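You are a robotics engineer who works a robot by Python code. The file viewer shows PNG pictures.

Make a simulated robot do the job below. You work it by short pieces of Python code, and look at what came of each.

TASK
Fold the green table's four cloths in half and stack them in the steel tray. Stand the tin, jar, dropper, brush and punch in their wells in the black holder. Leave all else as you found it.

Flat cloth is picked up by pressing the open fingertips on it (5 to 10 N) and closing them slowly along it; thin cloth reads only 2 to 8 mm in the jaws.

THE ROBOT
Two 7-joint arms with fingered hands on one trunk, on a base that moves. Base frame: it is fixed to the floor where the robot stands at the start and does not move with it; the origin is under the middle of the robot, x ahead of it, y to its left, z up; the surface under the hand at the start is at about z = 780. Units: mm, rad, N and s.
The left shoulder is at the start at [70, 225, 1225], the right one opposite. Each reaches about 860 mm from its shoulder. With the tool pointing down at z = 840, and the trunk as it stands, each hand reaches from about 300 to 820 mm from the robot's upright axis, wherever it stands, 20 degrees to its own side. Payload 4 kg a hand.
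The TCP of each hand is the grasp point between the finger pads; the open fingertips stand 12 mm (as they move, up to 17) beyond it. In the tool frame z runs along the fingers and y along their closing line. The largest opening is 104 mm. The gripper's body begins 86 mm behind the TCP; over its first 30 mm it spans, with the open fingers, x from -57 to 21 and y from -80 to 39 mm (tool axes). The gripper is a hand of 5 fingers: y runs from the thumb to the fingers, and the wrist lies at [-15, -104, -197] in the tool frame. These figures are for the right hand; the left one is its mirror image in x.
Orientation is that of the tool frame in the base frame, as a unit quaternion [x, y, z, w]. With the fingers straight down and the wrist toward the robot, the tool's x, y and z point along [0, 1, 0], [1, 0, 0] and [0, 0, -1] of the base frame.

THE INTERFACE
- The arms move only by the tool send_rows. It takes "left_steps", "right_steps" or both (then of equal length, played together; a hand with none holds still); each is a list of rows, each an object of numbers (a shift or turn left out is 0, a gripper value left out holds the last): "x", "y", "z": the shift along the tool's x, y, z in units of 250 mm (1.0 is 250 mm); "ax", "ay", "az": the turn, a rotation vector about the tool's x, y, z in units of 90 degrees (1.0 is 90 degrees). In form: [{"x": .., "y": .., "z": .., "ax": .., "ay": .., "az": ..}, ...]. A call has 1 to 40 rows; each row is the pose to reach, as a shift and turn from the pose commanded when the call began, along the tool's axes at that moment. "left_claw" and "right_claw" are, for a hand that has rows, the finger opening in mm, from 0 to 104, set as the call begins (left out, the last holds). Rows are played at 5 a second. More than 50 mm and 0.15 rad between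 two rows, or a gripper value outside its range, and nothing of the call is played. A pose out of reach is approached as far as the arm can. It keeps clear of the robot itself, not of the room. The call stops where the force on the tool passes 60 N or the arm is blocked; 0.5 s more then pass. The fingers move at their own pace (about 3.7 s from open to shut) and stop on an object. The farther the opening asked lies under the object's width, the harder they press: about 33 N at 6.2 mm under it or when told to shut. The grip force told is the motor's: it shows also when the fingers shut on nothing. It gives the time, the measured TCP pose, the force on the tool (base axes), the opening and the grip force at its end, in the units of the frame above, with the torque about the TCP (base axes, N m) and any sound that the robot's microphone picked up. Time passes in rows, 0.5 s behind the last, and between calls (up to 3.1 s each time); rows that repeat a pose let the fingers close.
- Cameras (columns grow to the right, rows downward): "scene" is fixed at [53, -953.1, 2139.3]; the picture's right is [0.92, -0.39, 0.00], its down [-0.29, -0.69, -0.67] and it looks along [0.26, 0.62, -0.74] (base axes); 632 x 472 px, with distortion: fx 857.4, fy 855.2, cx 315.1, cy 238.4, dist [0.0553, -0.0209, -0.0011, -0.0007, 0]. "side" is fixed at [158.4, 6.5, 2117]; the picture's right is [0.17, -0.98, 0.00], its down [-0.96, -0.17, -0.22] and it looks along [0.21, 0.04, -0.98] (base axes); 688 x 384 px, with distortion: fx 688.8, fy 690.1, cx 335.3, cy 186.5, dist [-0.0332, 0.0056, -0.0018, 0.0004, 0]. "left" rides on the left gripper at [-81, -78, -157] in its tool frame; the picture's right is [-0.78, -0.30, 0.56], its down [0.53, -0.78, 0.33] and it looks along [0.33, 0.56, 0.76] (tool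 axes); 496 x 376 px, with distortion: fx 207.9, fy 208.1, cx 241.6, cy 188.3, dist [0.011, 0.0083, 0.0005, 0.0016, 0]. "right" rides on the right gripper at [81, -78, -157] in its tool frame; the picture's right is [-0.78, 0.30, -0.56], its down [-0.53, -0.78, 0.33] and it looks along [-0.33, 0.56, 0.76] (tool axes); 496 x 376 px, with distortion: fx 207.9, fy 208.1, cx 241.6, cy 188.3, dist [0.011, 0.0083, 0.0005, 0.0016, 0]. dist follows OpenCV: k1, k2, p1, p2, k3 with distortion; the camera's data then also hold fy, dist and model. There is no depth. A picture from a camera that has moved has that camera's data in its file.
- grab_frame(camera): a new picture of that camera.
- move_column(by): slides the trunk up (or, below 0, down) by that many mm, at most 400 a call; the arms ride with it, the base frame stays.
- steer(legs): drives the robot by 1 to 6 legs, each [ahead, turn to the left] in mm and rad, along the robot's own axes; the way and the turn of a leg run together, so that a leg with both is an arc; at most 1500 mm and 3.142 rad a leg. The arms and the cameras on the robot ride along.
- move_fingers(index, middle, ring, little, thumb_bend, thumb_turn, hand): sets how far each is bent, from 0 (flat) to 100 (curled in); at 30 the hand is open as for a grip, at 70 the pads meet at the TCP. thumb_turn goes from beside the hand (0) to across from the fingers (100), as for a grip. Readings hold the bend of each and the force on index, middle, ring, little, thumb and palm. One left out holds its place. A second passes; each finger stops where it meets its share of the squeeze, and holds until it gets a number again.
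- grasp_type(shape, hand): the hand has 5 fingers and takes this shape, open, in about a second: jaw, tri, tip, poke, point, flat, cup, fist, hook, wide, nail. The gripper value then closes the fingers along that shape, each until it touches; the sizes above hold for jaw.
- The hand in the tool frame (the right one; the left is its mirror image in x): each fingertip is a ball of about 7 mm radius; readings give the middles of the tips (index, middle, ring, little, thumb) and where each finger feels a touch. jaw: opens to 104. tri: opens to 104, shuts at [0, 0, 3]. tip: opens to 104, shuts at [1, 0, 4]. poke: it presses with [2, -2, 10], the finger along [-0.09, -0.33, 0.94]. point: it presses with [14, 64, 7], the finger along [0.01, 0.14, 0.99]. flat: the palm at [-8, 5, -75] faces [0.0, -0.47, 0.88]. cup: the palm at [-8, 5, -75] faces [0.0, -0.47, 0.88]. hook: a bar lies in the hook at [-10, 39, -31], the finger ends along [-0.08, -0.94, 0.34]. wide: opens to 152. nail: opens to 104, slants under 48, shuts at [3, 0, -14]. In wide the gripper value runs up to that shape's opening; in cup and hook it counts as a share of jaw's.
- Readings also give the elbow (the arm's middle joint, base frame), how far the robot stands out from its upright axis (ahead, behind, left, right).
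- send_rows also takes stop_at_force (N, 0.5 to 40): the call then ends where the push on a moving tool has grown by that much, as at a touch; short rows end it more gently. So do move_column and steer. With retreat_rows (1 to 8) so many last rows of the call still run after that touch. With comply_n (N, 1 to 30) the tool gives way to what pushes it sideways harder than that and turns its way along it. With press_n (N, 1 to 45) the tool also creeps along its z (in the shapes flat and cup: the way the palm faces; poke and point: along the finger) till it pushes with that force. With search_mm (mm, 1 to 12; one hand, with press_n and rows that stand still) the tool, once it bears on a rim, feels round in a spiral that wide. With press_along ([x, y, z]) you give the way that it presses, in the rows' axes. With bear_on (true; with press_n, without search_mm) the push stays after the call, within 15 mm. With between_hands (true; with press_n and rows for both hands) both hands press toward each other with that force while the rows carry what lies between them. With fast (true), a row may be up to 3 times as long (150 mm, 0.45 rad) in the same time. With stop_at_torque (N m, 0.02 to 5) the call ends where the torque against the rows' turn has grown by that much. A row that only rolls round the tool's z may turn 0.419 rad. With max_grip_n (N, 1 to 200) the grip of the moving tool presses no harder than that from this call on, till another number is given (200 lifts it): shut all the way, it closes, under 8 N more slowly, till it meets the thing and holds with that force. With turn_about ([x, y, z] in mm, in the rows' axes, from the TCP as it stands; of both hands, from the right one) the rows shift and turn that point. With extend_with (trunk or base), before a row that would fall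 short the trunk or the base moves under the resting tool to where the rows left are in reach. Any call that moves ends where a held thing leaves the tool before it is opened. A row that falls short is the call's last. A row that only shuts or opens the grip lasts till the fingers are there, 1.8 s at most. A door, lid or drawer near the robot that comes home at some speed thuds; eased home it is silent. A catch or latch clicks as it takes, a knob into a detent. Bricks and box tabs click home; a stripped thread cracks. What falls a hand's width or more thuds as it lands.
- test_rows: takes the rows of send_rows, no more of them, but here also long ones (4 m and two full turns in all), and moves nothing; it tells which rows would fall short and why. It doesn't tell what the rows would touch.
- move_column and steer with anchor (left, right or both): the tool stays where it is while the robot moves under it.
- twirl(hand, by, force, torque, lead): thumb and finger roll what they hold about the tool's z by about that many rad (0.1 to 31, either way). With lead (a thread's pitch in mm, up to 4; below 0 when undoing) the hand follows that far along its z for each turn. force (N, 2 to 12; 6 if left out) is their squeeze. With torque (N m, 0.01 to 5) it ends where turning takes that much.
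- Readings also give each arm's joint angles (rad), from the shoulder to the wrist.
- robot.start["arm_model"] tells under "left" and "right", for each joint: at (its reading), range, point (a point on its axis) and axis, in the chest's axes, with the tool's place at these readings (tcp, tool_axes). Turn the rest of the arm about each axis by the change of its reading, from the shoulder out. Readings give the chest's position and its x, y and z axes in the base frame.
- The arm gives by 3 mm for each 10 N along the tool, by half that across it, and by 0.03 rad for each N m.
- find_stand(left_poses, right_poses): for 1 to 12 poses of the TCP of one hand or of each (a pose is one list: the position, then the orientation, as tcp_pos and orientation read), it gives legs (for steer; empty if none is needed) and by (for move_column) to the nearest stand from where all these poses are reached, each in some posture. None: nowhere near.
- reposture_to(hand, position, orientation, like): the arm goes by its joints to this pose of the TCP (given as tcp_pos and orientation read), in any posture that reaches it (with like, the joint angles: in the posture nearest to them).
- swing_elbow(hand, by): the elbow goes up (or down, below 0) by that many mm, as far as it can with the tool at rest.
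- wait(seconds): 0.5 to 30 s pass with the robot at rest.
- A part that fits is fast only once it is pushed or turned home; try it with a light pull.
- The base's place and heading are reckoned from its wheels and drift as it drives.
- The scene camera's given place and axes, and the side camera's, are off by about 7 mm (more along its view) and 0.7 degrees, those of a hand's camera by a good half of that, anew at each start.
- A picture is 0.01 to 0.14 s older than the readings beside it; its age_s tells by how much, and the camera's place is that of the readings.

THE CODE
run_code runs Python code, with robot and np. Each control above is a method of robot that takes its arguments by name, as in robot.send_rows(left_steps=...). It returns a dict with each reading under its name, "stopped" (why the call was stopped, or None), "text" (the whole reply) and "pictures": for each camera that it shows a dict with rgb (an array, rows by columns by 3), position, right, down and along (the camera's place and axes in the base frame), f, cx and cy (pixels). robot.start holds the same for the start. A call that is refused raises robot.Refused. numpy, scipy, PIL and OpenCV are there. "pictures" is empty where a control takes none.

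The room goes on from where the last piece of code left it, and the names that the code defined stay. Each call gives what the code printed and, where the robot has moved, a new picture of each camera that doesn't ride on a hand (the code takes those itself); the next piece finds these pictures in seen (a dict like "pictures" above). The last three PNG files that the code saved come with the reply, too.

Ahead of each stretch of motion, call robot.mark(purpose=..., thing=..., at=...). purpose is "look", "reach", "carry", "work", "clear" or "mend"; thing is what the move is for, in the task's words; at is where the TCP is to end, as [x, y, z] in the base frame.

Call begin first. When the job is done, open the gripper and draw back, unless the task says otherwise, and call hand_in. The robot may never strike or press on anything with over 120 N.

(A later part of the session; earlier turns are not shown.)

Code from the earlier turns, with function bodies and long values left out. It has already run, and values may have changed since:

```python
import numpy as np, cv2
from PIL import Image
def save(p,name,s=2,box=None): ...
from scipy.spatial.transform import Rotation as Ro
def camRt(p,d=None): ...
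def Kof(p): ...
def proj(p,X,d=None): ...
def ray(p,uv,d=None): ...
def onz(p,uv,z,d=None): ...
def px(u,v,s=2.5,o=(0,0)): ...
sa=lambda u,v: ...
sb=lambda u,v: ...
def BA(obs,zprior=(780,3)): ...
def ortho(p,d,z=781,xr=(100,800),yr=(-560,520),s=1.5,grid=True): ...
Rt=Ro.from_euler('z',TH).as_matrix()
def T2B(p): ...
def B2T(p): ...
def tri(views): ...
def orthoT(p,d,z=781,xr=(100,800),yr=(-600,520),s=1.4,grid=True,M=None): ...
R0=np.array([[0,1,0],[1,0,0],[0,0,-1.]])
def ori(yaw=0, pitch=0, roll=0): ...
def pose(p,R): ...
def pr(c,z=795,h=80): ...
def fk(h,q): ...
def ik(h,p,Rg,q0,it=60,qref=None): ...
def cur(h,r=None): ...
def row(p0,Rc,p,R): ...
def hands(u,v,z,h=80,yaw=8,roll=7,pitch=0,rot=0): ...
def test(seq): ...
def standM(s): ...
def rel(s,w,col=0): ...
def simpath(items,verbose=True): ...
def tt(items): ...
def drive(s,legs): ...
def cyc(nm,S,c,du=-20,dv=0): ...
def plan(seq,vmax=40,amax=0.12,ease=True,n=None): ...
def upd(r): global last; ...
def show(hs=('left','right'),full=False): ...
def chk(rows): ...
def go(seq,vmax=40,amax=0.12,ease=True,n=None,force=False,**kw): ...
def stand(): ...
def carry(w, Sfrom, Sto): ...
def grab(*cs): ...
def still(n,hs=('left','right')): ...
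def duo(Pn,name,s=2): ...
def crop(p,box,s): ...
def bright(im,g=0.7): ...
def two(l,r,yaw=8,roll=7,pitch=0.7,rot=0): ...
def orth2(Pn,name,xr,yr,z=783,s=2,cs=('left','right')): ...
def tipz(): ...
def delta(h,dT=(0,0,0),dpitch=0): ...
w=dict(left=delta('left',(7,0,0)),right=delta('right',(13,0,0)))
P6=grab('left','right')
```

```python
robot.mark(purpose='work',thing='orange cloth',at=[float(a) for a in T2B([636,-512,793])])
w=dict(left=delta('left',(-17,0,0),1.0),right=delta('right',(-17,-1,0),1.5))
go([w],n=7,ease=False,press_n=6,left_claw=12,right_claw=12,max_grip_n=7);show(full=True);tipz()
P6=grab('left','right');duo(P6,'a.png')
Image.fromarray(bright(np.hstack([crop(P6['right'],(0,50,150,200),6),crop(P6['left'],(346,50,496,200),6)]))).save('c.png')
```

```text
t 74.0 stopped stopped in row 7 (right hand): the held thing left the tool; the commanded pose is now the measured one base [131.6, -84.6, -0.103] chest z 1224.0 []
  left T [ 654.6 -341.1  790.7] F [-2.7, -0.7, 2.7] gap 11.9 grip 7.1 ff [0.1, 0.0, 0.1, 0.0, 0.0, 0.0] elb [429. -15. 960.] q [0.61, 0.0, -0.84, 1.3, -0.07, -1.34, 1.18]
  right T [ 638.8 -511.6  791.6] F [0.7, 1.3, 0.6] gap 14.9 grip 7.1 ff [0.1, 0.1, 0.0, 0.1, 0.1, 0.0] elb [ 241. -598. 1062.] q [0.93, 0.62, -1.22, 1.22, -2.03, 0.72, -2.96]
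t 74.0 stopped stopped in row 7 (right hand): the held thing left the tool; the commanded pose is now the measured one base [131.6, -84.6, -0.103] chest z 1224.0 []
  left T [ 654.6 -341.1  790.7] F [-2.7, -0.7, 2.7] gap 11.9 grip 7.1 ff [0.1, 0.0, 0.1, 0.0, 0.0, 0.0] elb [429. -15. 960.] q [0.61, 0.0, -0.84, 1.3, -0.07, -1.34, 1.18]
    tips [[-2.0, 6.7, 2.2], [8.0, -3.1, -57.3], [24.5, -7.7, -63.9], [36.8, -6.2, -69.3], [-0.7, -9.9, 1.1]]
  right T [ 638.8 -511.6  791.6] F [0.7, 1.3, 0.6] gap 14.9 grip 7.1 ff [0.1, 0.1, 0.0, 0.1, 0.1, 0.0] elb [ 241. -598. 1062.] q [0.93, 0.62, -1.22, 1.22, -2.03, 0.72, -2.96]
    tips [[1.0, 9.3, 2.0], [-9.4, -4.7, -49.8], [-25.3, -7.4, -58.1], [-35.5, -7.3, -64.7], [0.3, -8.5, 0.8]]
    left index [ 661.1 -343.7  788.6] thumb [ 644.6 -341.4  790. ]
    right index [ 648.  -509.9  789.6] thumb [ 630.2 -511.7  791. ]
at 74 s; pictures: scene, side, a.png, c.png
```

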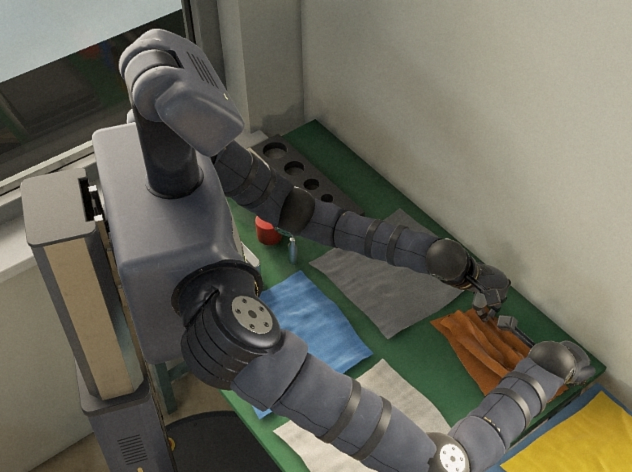

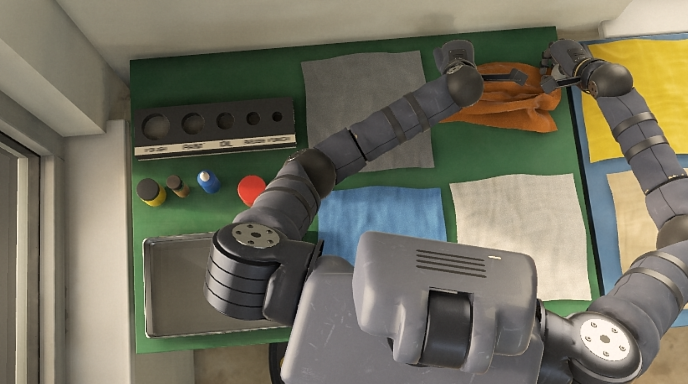

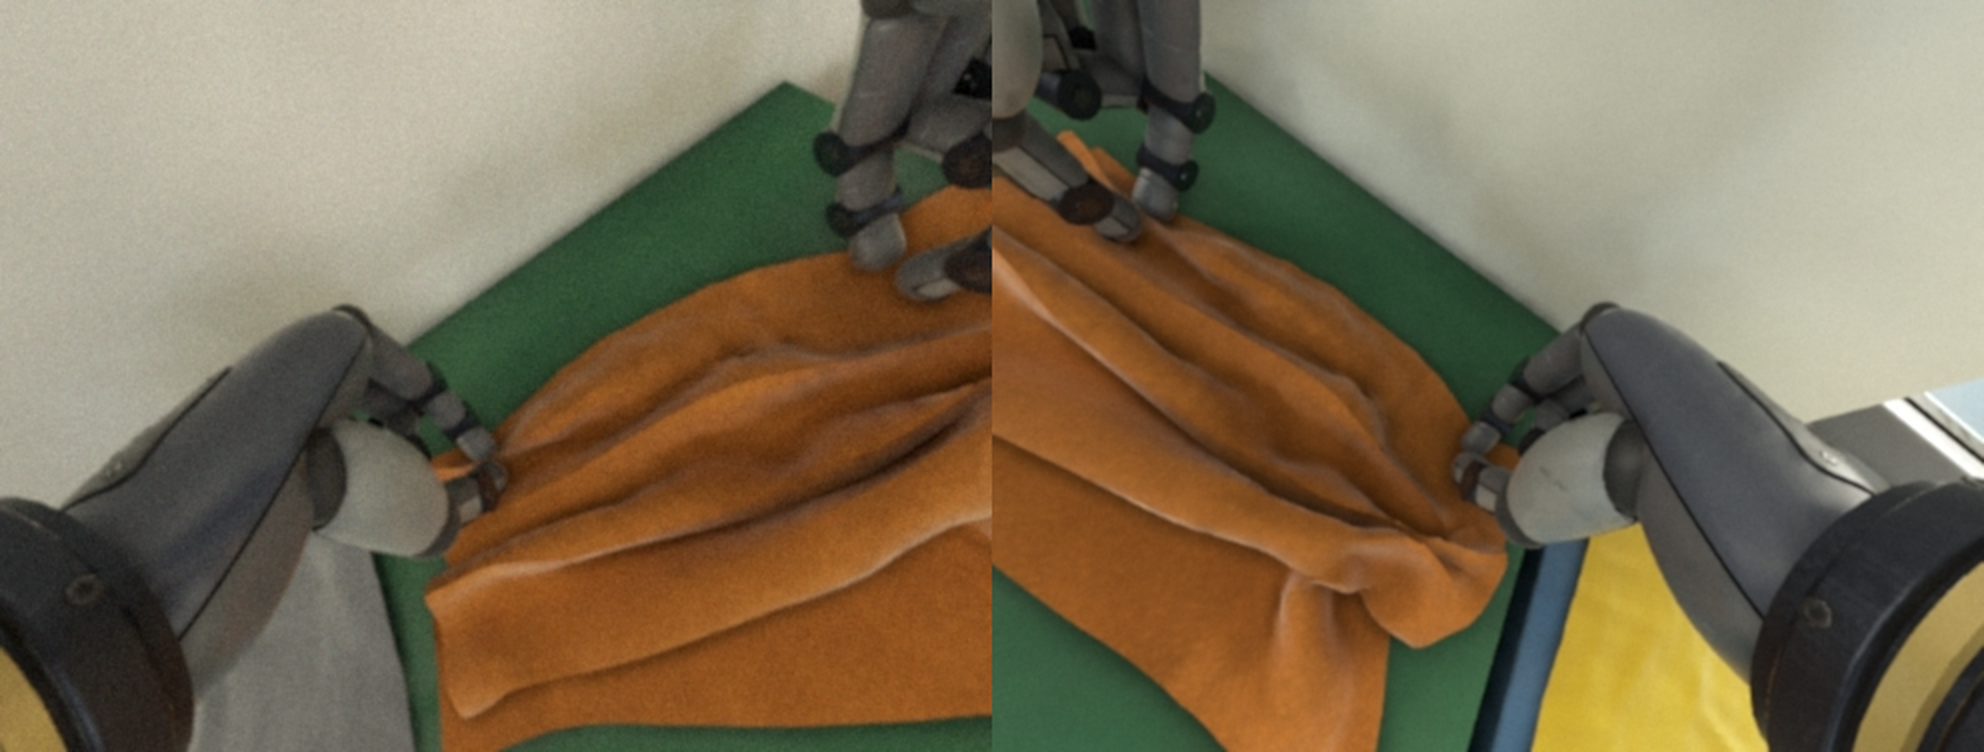

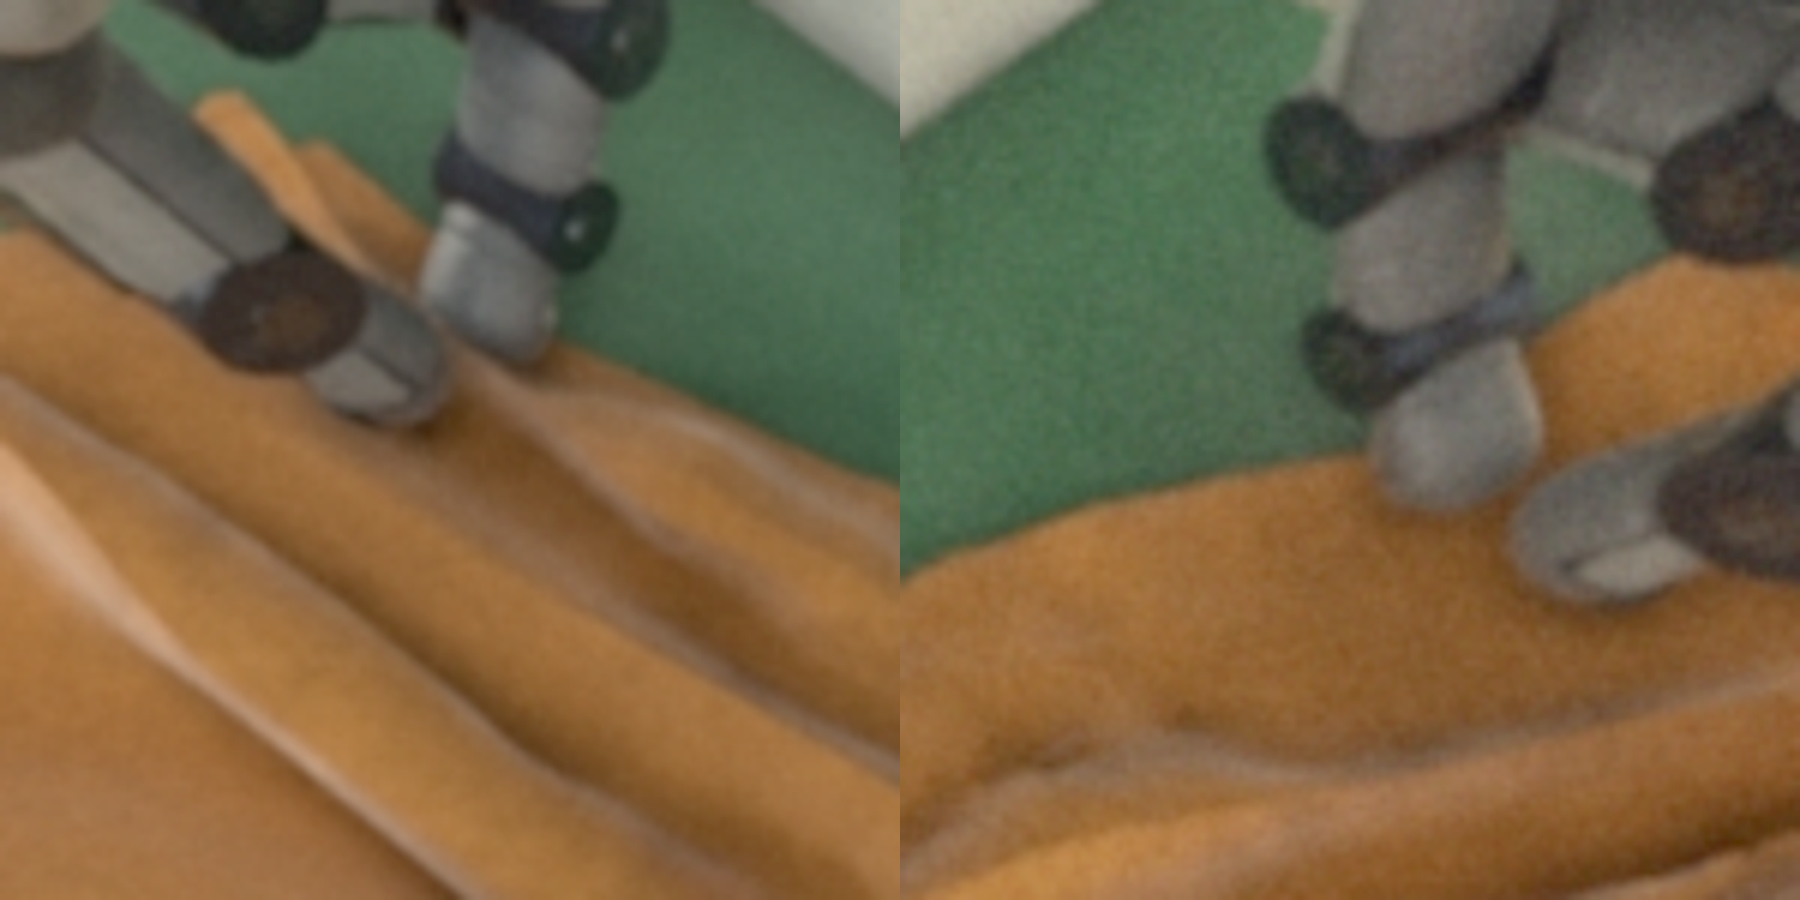

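```python
def ang(h):
    p,R=cur(h);a=Ro.from_matrix(Rt.T@R@R0.T).as_euler('ZYX',degrees=True);return np.array([a[0],-a[1],a[2]]).round(2).tolist()
print(ang('left'),ang('right'))
robot.mark(purpose='mend',thing='orange cloth',at=[float(a) for a in T2B([638,-512,792])])
r=upd(robot.send_rows(**still(2,['left']),press_n=2,left_claw=0,max_grip_n=9));show(['left'],True)
r=upd(robot.send_rows(**still(3,['right']),press_n=5));
go([dict(right=delta('right',(14,1,0),-1.0))],n=7,ease=False,press_n=6,right_claw=42,force=True);tipz();print(ang('right'))
go([dict(right=delta('right',(0,0,0),0.2-ang('right')[1]))],n=5,ease=False,press_n=9,force=True);show(['right'],True);tipz();print(ang('right'))
P6=grab('left','right');duo(P6,'a.png')
Image.fromarray(bright(np.hstack([crop(P6['right'],(0,50,150,200),6),crop(P6['left'],(346,50,496,200),6)]))).save('c.png')
```

```text
[-2.95, -1.5, -7.26] [3.1, -0.97, 6.81]
t 75.2 stopped stopped in row 2 (right hand): the held thing left the tool; the commanded pose is now the measured one base [131.7, -84.6, -0.103] chest z 1224.1 []
  left T [ 654.2 -340.7  791.7] F [-0.4, -0.5, 1.6] gap 5.9 grip 8.7 ff [0.0, 0.1, 0.0, 0.0, 0.0, 0.1] elb [429. -15. 960.] q [0.61, 0.0, -0.84, 1.3, -0.07, -1.35, 1.18]
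    tips [[-2.2, 6.9, 2.9], [8.1, -2.7, -59.4], [25.4, -4.0, -65.6], [36.4, -4.5, -70.1], [-1.6, -9.0, 2.3]]
t 78.0 stopped None base [131.7, -84.6, -0.103] chest z 1224.1 []
  right T [ 655.7 -510.8  792.9] F [2.0, 0.9, 6.0] gap 40.6 grip 0.1 ff [5.2, 0.0, 0.1, 0.0, 0.0, 0.0] elb [ 258. -588. 1063.] q [0.96, 0.56, -1.22, 1.14, -1.99, 0.72, -3.0]
    left index [ 661.  -343.9  788.9] thumb [ 645.2 -342.4  789.9]
    right index [ 681.2 -509.2  788.2] thumb [ 626.3 -512.   790.3]
[2.95, -1.11, 6.99]
t 79.5 stopped None base [131.7, -84.6, -0.103] chest z 1224.1 []
  right T [ 653.9 -510.6  792.4] F [-1.2, -0.3, 10.3] gap 40.6 grip 0.0 ff [3.3, 0.0, 0.0, 0.0, 0.0, 0.0] elb [ 255. -589. 1062.] q [0.95, 0.57, -1.22, 1.15, -2.01, 0.71, -3.0]
t 79.5 stopped None base [131.7, -84.6, -0.103] chest z 1224.1 []
  right T [ 653.9 -510.6  792.4] F [-1.2, -0.3, 10.3] gap 40.6 grip 0.0 ff [3.3, 0.0, 0.0, 0.0, 0.0, 0.0] elb [ 255. -589. 1062.] q [0.95, 0.57, -1.22, 1.15, -2.01, 0.71, -3.0]
    tips [[-0.1, 25.6, 3.8], [-7.8, -3.9, -46.8], [-24.5, -6.4, -54.8], [-36.3, -8.1, -62.3], [0.4, -28.3, 3.6]]
    left index [ 660.4 -343.8  789.2] thumb [ 644.6 -342.3  790.1]
    right index [ 679.5 -508.9  788.4] thumb [ 625.6 -511.3  789.1]
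[3.07, -0.42, 6.64]
at 79 s; pictures: scene, side, a.png, c.png
```

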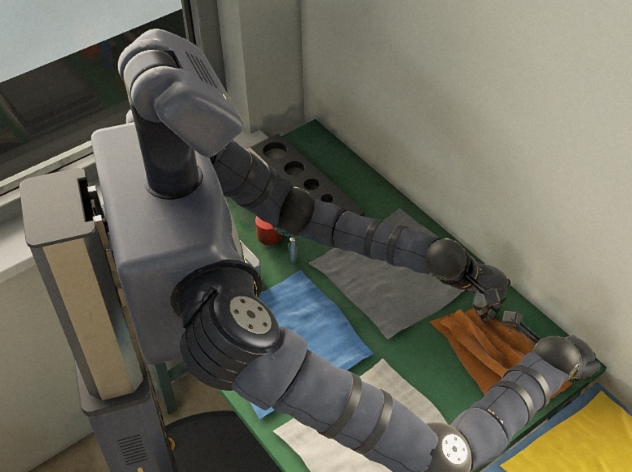

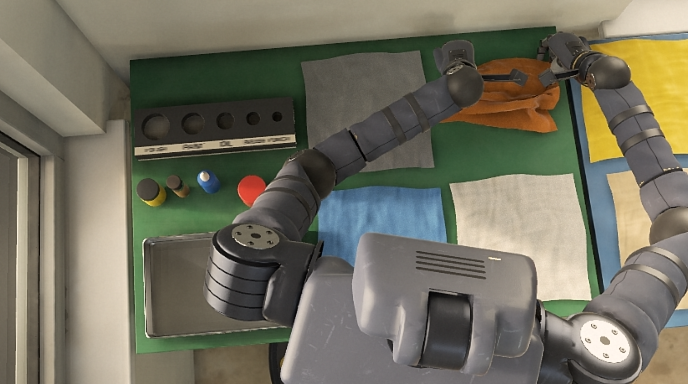

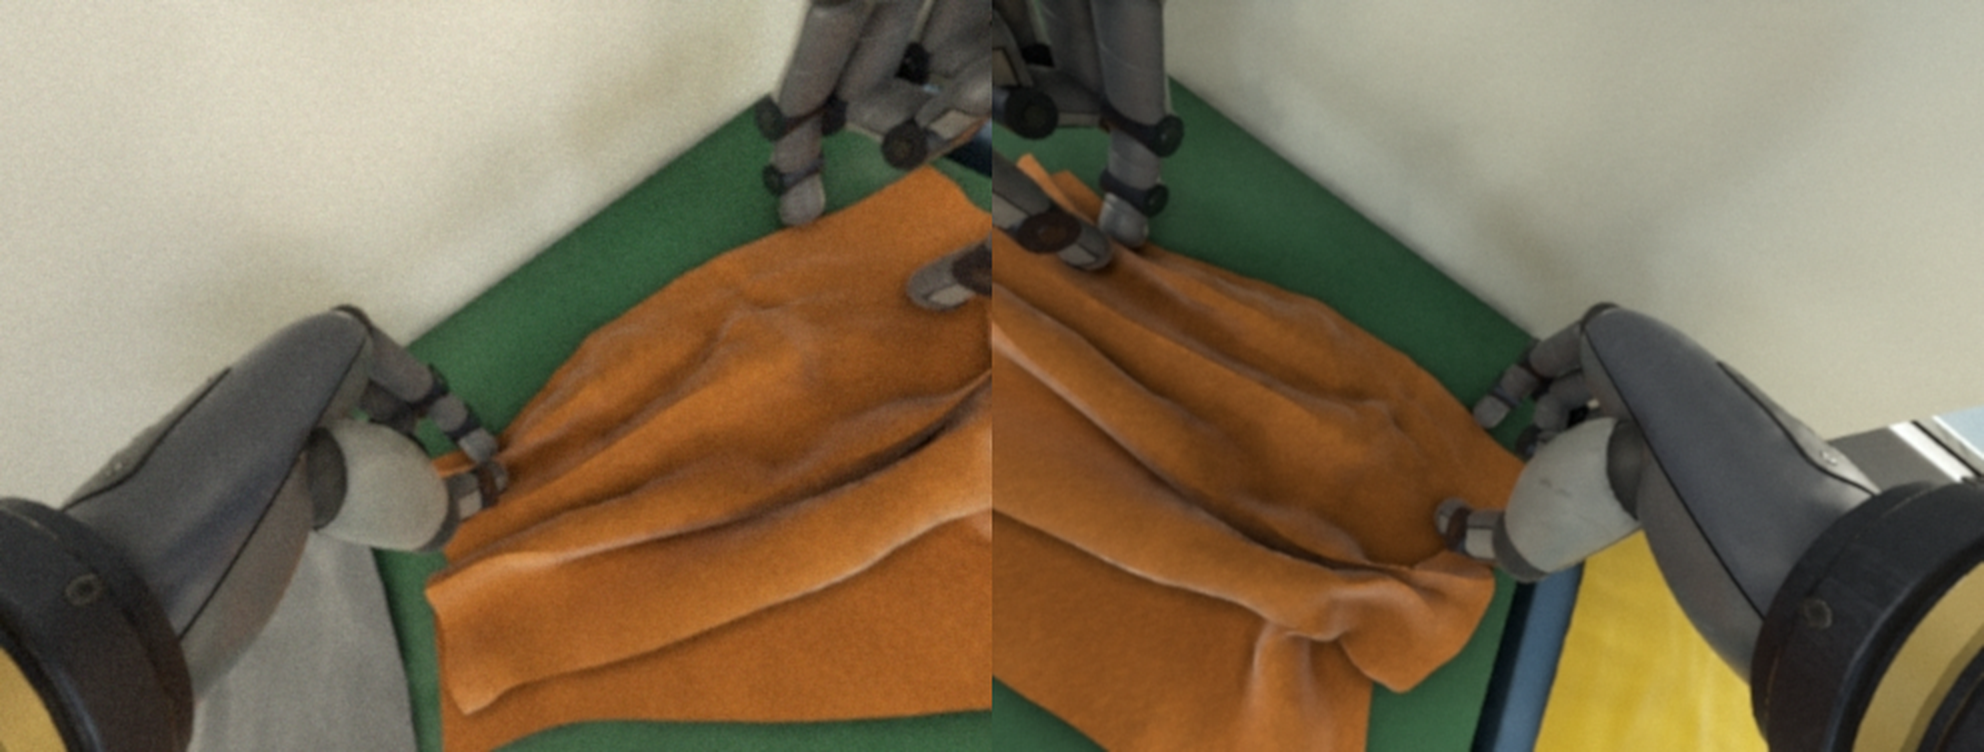

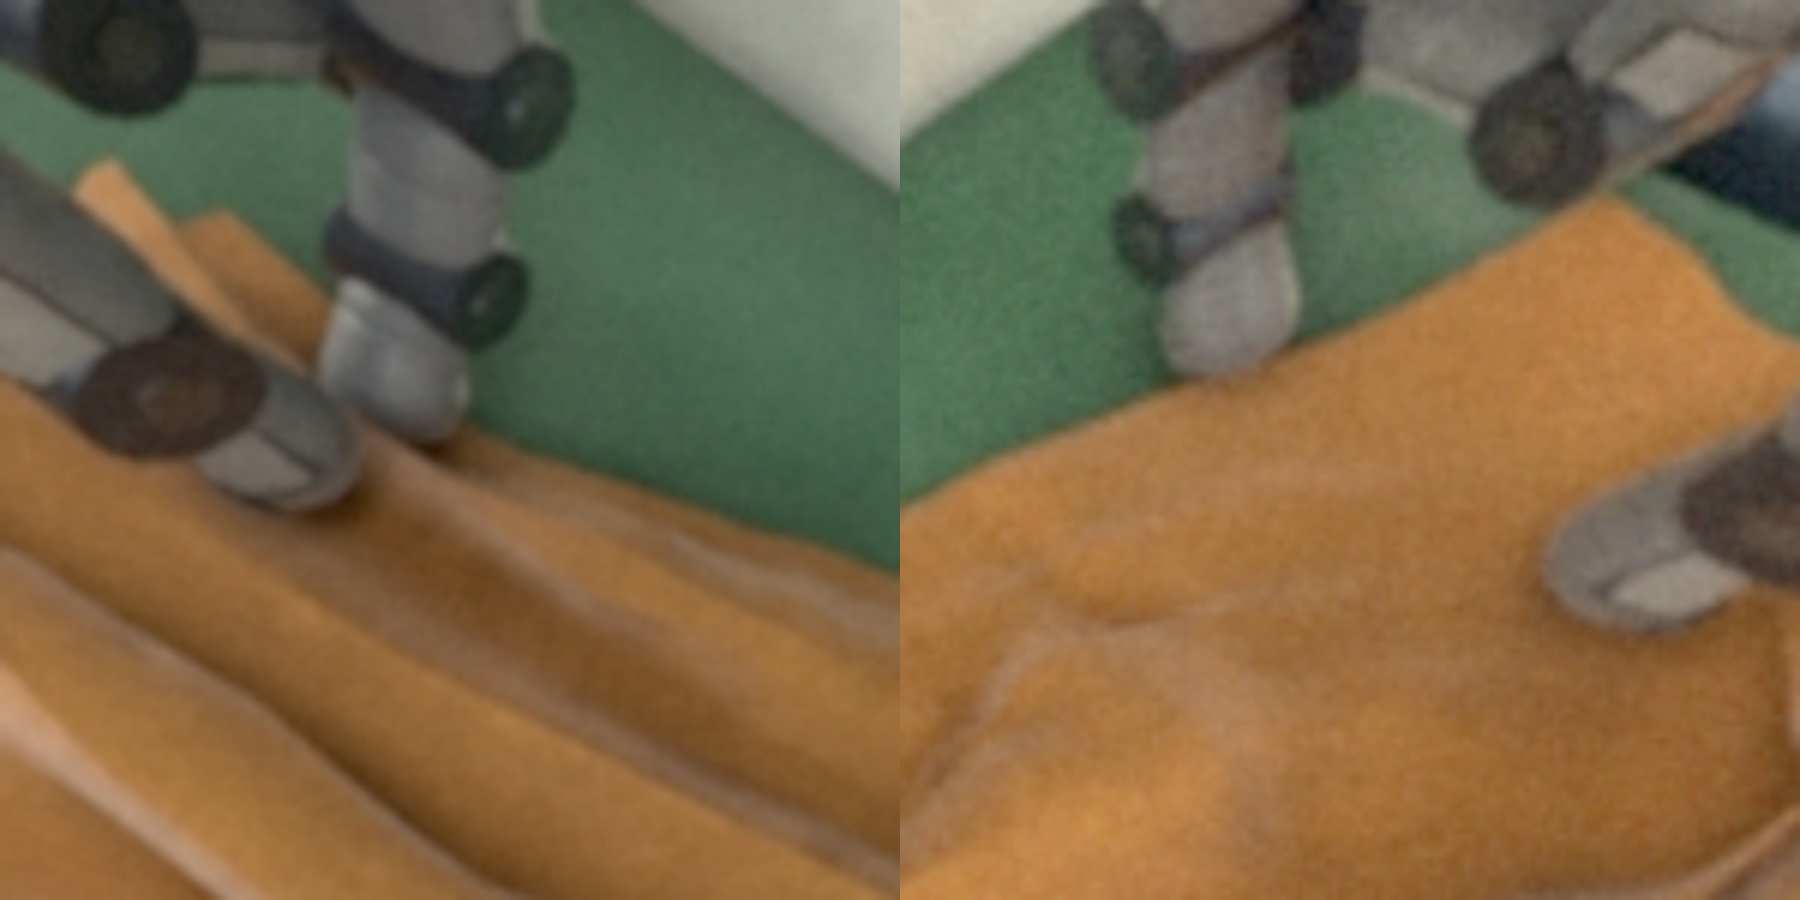

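```python
robot.mark(purpose='work',thing='orange cloth',at=[float(a) for a in T2B([636,-512,792])])
go([dict(right=delta('right',(-17,-1,0),0.3))],n=7,ease=False,press_n=9,right_claw=12,max_grip_n=7,force=True);show(['right'],True);tipz();print(ang('right'))
P6=grab('left','right');duo(P6,'a.png')
Image.fromarray(bright(np.hstack([crop(P6['right'],(0,50,150,200),6),crop(P6['left'],(346,50,496,200),6)]))).save('c.png')
```

```text
t 81.4 stopped None base [131.8, -84.6, -0.101] chest z 1224.1 []
  right T [ 640.  -511.2  791.2] F [4.6, 1.8, 8.8] gap 11.9 grip 4.3 ff [6.2, 0.0, 0.0, 0.0, 0.1, 0.0] elb [ 239. -599. 1061.] q [0.92, 0.63, -1.22, 1.23, -2.04, 0.69, -2.94]
t 81.4 stopped None base [131.8, -84.6, -0.101] chest z 1224.1 []
  right T [ 640.  -511.2  791.2] F [4.6, 1.8, 8.8] gap 11.9 grip 4.3 ff [6.2, 0.0, 0.0, 0.0, 0.1, 0.0] elb [ 239. -599. 1061.] q [0.92, 0.63, -1.22, 1.23, -2.04, 0.69, -2.94]
    tips [[1.3, 8.3, 3.2], [-8.1, -2.7, -58.4], [-24.9, -5.4, -64.3], [-37.5, -6.0, -70.2], [0.9, -6.3, 2.2]]
    left index [ 661.  -343.7  788.9] thumb [ 645.2 -342.2  789.9]
    right index [ 648.2 -509.1  788.2] thumb [ 633.7 -510.4  789.1]
[2.93, 0.49, 6.73]
at 81 s; pictures: scene, side, a.png, c.png
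```

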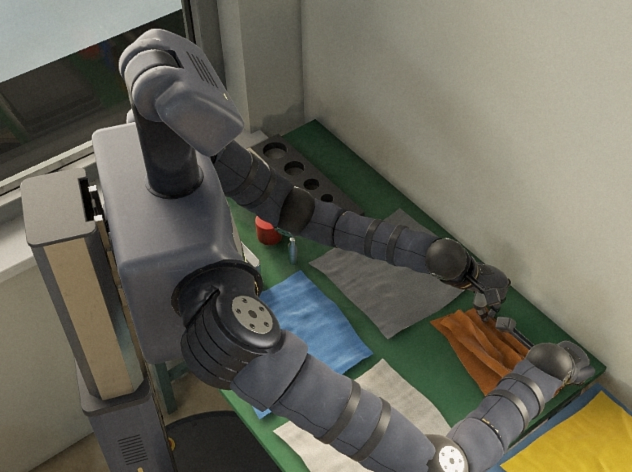

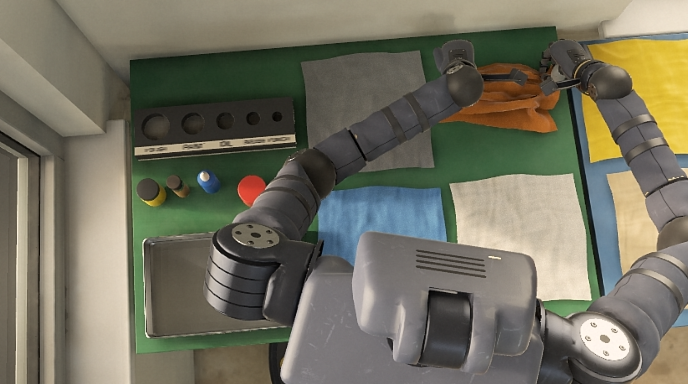

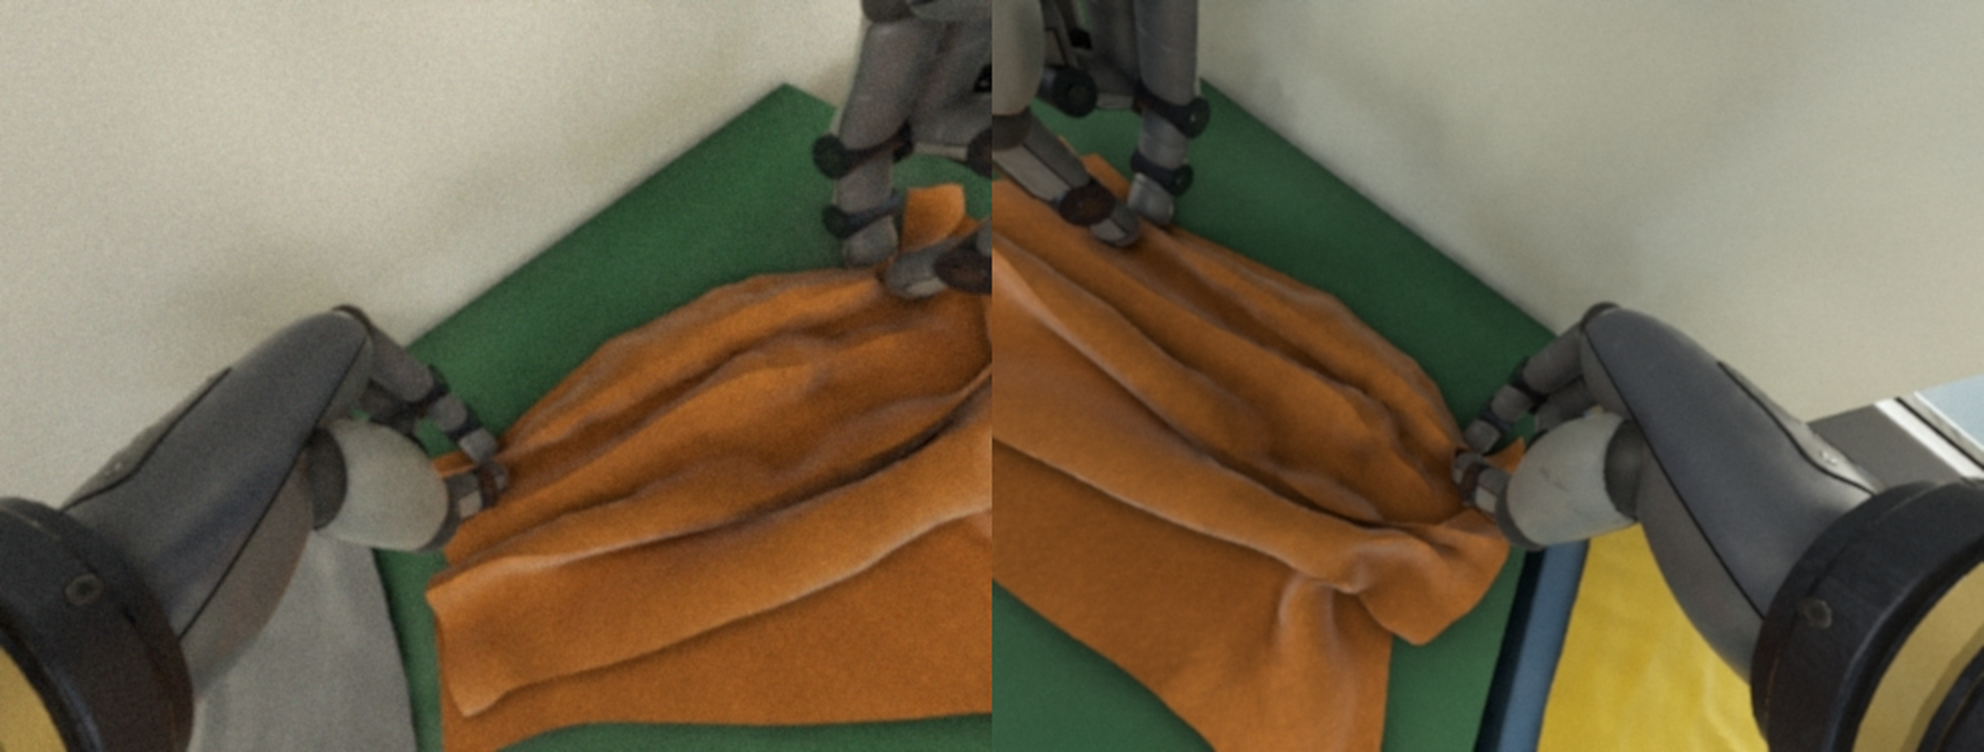

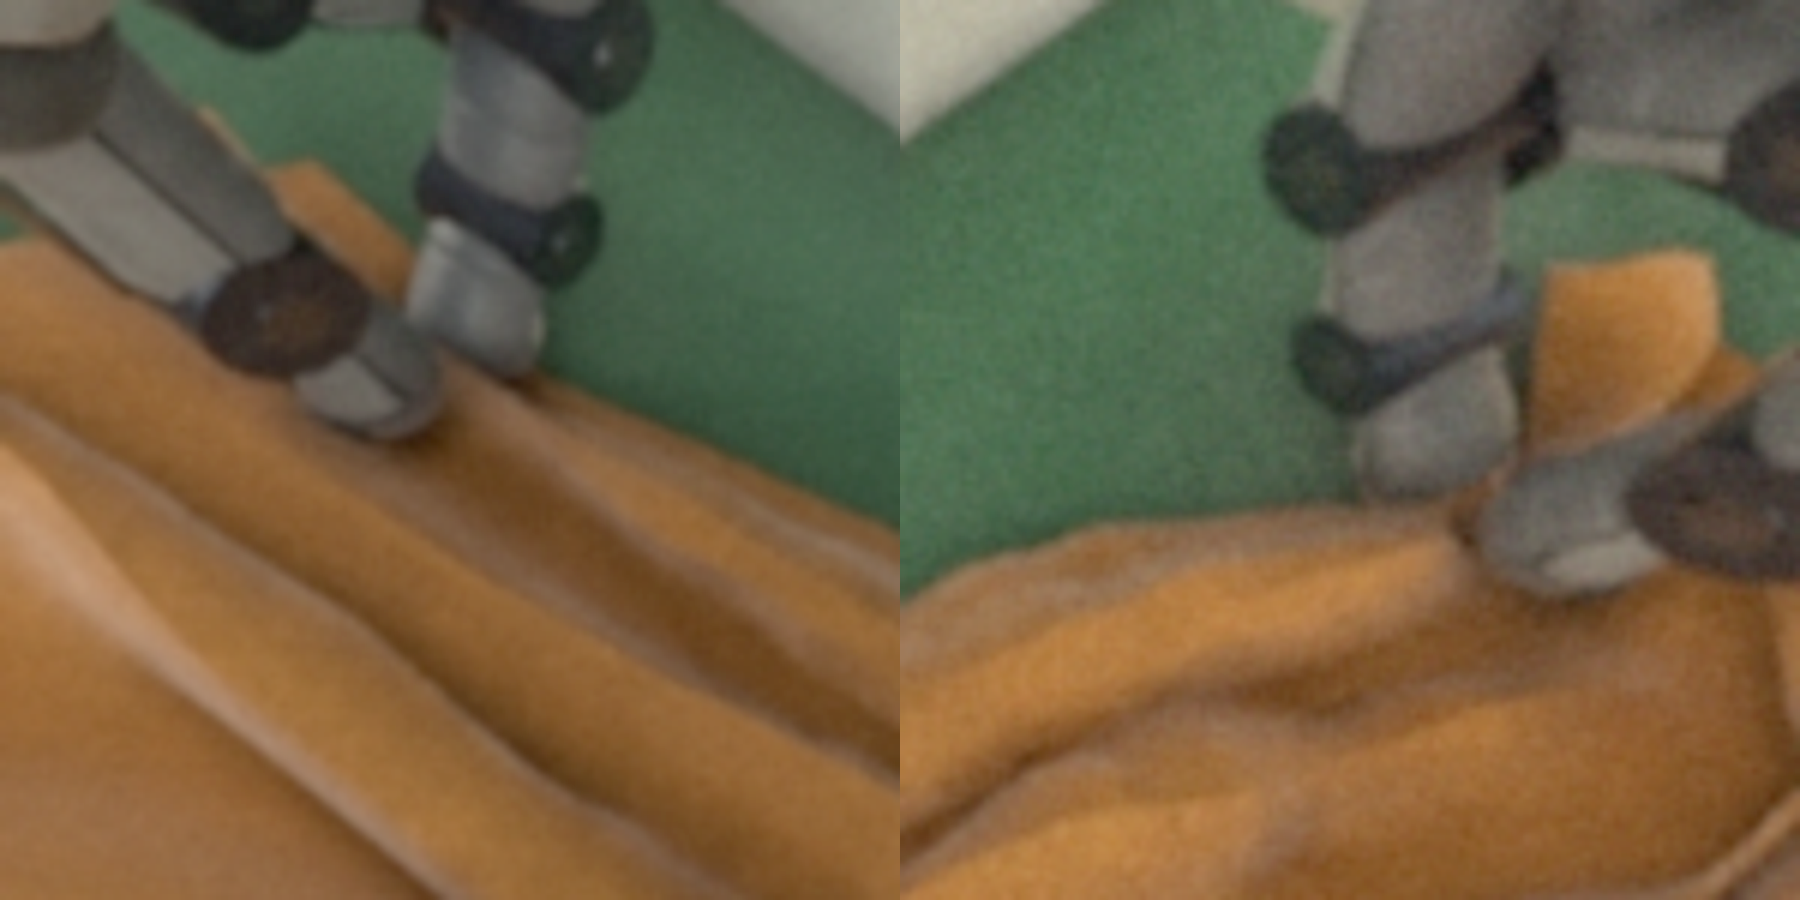

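```python
r=upd(robot.send_rows(**still(3,['right']),press_n=3,right_claw=0,max_grip_n=9));show(['right'],True)
robot.mark(purpose='carry',thing='orange cloth',at=[float(a) for a in T2B([600,-508,880])])
go([two([648,-340,815],[636,-511,815],yaw=3,pitch=0),two([606,-337,880],[602,-508,880],yaw=3,pitch=0)],vmax=16);show(full=True)
P6=grab('left','right');duo(P6,'a.png')
```

```text
t 82.2 stopped None base [131.7, -84.6, -0.103] chest z 1224.0 []
  right T [ 637.6 -511.7  791.5] F [2.0, 1.0, 4.0] gap 9.2 grip 9.6 ff [2.3, 0.0, 0.0, 0.0, 0.0, 0.1] elb [ 237. -600. 1062.] q [0.92, 0.63, -1.22, 1.24, -2.04, 0.7, -2.94]
    tips [[2.0, 7.5, 2.9], [-8.0, -2.7, -59.0], [-24.8, -3.8, -65.1], [-36.4, -5.9, -69.7], [0.9, -6.3, 2.2]]
t 84.3 stopped None base [131.7, -84.6, -0.103] chest z 1224.0 []
  left T [ 606.3 -336.8  879.2] F [-0.1, -0.4, -0.2] gap 5.9 grip 9.1 ff [0.0, 0.0, 0.0, 0.0, 0.0, 0.1] elb [425. -15. 958.] q [0.59, -0.0, -0.84, 1.63, -0.1, -1.66, 1.16]
  right T [ 600.8 -508.5  877.9] F [0.2, 0.3, 0.3] gap 8.9 grip 4.3 ff [0.0, 0.0, 0.1, 0.0, 0.0, 0.0] elb [ 201. -637. 1098.] q [0.99, 0.81, -1.19, 1.58, -2.07, 0.87, -2.77]
t 84.3 stopped None base [131.7, -84.6, -0.103] chest z 1224.0 []
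  left T [ 606.3 -336.8  879.2] F [-0.1, -0.4, -0.2] gap 5.9 grip 9.1 ff [0.0, 0.0, 0.0, 0.0, 0.0, 0.1] elb [425. -15. 958.] q [0.59, -0.0, -0.84, 1.63, -0.1, -1.66, 1.16]
    tips [[-2.2, 6.9, 2.9], [8.1, -2.7, -59.4], [25.4, -4.0, -65.6], [36.4, -4.5, -70.1], [-1.6, -9.0, 2.3]]
  right T [ 600.8 -508.5  877.9] F [0.2, 0.3, 0.3] gap 8.9 grip 4.3 ff [0.0, 0.0, 0.1, 0.0, 0.0, 0.0] elb [ 201. -637. 1098.] q [0.99, 0.81, -1.19, 1.58, -2.07, 0.87, -2.77]
    tips [[1.4, 7.3, 2.9], [-8.8, -2.8, -54.9], [-24.4, -5.0, -62.3], [-37.0, -6.7, -68.0], [1.4, -8.2, 1.4]]
at 84 s; pictures: scene, side, a.png
```

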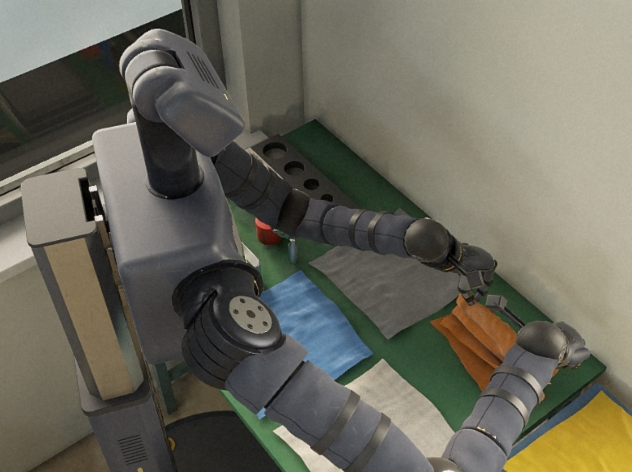

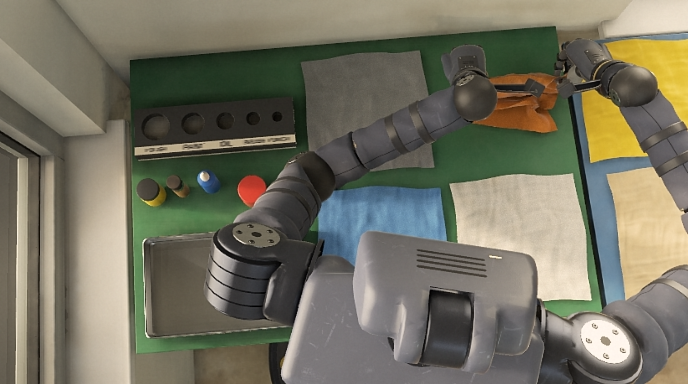

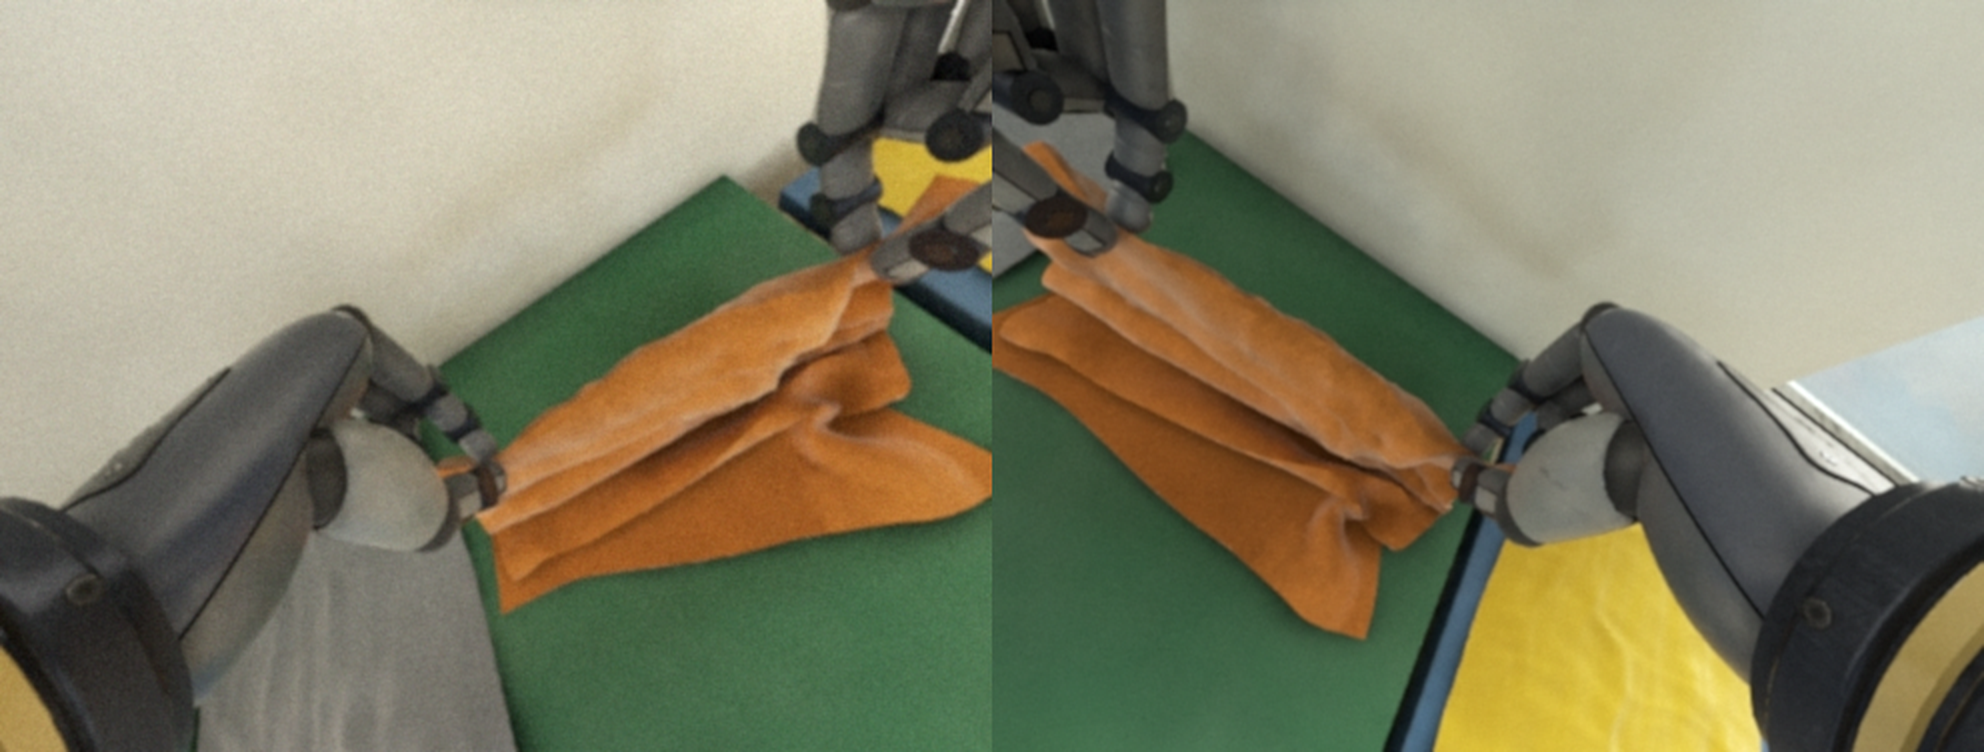

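```python
Image.fromarray(bright(np.hstack([crop(P6['right'],(0,50,120,170),7),crop(P6['left'],(376,50,496,170),7)]))).save('c.png')
Sn=stand();print(np.array(Sn))
l2=[[-190,np.radians(46)]];St=drive(Sn,l2)[-1];print(np.array(St))
H=lambda u,v,z,pitch=0,rot=0,h=86:hands(u,v,z,h=h,yaw=3,roll=7,pitch=pitch,rot=rot)
COL=120
items=[('lift',Sn,H(590,-422,1000),COL),('up',Sn,H(560,-340,1055,rot=-10),COL),('hov',St,H(340,166,1055),COL),('touch',St,H(340,166,1000),COL),('half',St,H(205,166,865),COL),('back',St,H(270,166,850),COL),('end',St,H(322,166,803,pitch=-8),COL),('clear',St,H(322,166,900),COL)]
simpath(items);tt(items)
wrel=rel(Sn,H(560,-340,1055,rot=-10))
for S in drive(Sn,l2)[::4]+[St]:
    R,t=standM(S);a,b=[B2T(R@wrel[h][0]+t) for h in ['left','right']];e=(a-b)/172*39;print(np.array(S),(a+e)[:2],(b-e)[:2])
```

```text
[ 105.2 -115.9  -21. ]
[ -79.6 -122.5   25. ]
lift       | l e0 elb[ 420.  -14. 1073.] q[ 0.6 -0.  -0.9  1.7 -0.1 -1.7  1.2] | r e0 elb[ 191. -640. 1220.] q[ 1.   0.8 -1.2  1.6 -2.1  0.9 -2.8]
up         | l e0 elb[ 435.   56. 1070.] q[ 0.5  0.2 -0.8  2.1  0.1 -1.8  1. ] | r e0 elb[ 192. -640. 1220.] q[ 1.   0.8 -1.2  2.  -2.4  1.2 -2.2]
hov        | l e0 elb[ -40.  340. 1118.] q[ 0.6  0.6 -0.5  1.9  0.8 -1.4  0.2] | r e0 elb[ 347. -241. 1159.] q[ 0.9  0.2 -1.3  2.  -2.8  2.  -1.4]
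touch      | l e0 elb[ -57.  329. 1102.] q[ 0.5  0.6 -0.5  1.8  0.8 -1.3  0.1] | r e0 elb[ 345. -253. 1154.] q[ 0.9  0.3 -1.4  1.9 -2.8  1.8 -1.3]
half       | l e0 elb[-204.  315. 1102.] q[-0.1  0.8 -0.4  1.9  0.7 -0.8  0.1] | r e0 elb[ 312. -178. 1143.] q[ 0.9  0.  -2.   1.8 -2.8  1.7 -0.7]
back       | l e0 elb[-141.  302. 1076.] q[ 0.1  0.6 -0.5  1.7  0.7 -0.9 -0. ] | r e0 elb[ 334. -200. 1158.] q[ 1.   0.1 -2.   1.7 -2.8  1.6 -0.8]
end        | l e0 elb[ -57.  281. 1067.] q[ 0.4  0.4 -0.6  1.4  0.7 -0.9 -0.1] | r e0 elb[ 341. -219. 1158.] q[ 1.   0.2 -1.9  1.5 -2.7  1.2 -1. ]
clear      | l e0 elb[ -90.  306. 1079.] q[ 0.3  0.6 -0.5  1.7  0.7 -1.   0. ] | r e0 elb[ 365. -219. 1198.] q[ 1.1  0.2 -1.9  1.8 -2.7  1.5 -0.9]
['left hand would fall short: row 2, 3, 4 (row 2: joint 4 at its end (1 is at the shoulder); short by 42.0 mm and 0.07 rad; another posture of the arm reaches the last pose; with extend_with the robot looks for a place from which the rows are in reach)', 'right hand would fall short: row 3, 4, 5, 6 (row 3: the arm would meet the other arm; short by 37.0 mm and 0.157 rad; another posture of the arm reaches the last pose; with extend_with the robot looks for a place from which the rows are in reach)']
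[  96.3 -112.7  -18.7] [ 576.4 -194.5] [ 542.9 -442.2]
[  59.5 -103.5   -9.5] [ 546.5 -107.4] [ 553.1 -357.4]
[  21.6 -100.3   -0.3] [503.1 -26.3] [ 549.5 -272. ]
[ -16.2 -103.1    8.9] [447.2  46.8] [ 532.3 -188.2]
[ -53.1 -112.    18.1] [380.3 110.1] [ 501.9 -108.3]
[ -79.6 -122.5   25. ] [324.  150.1] [471.  -52.2]
at 85 s; pictures: scene, side, c.png
```

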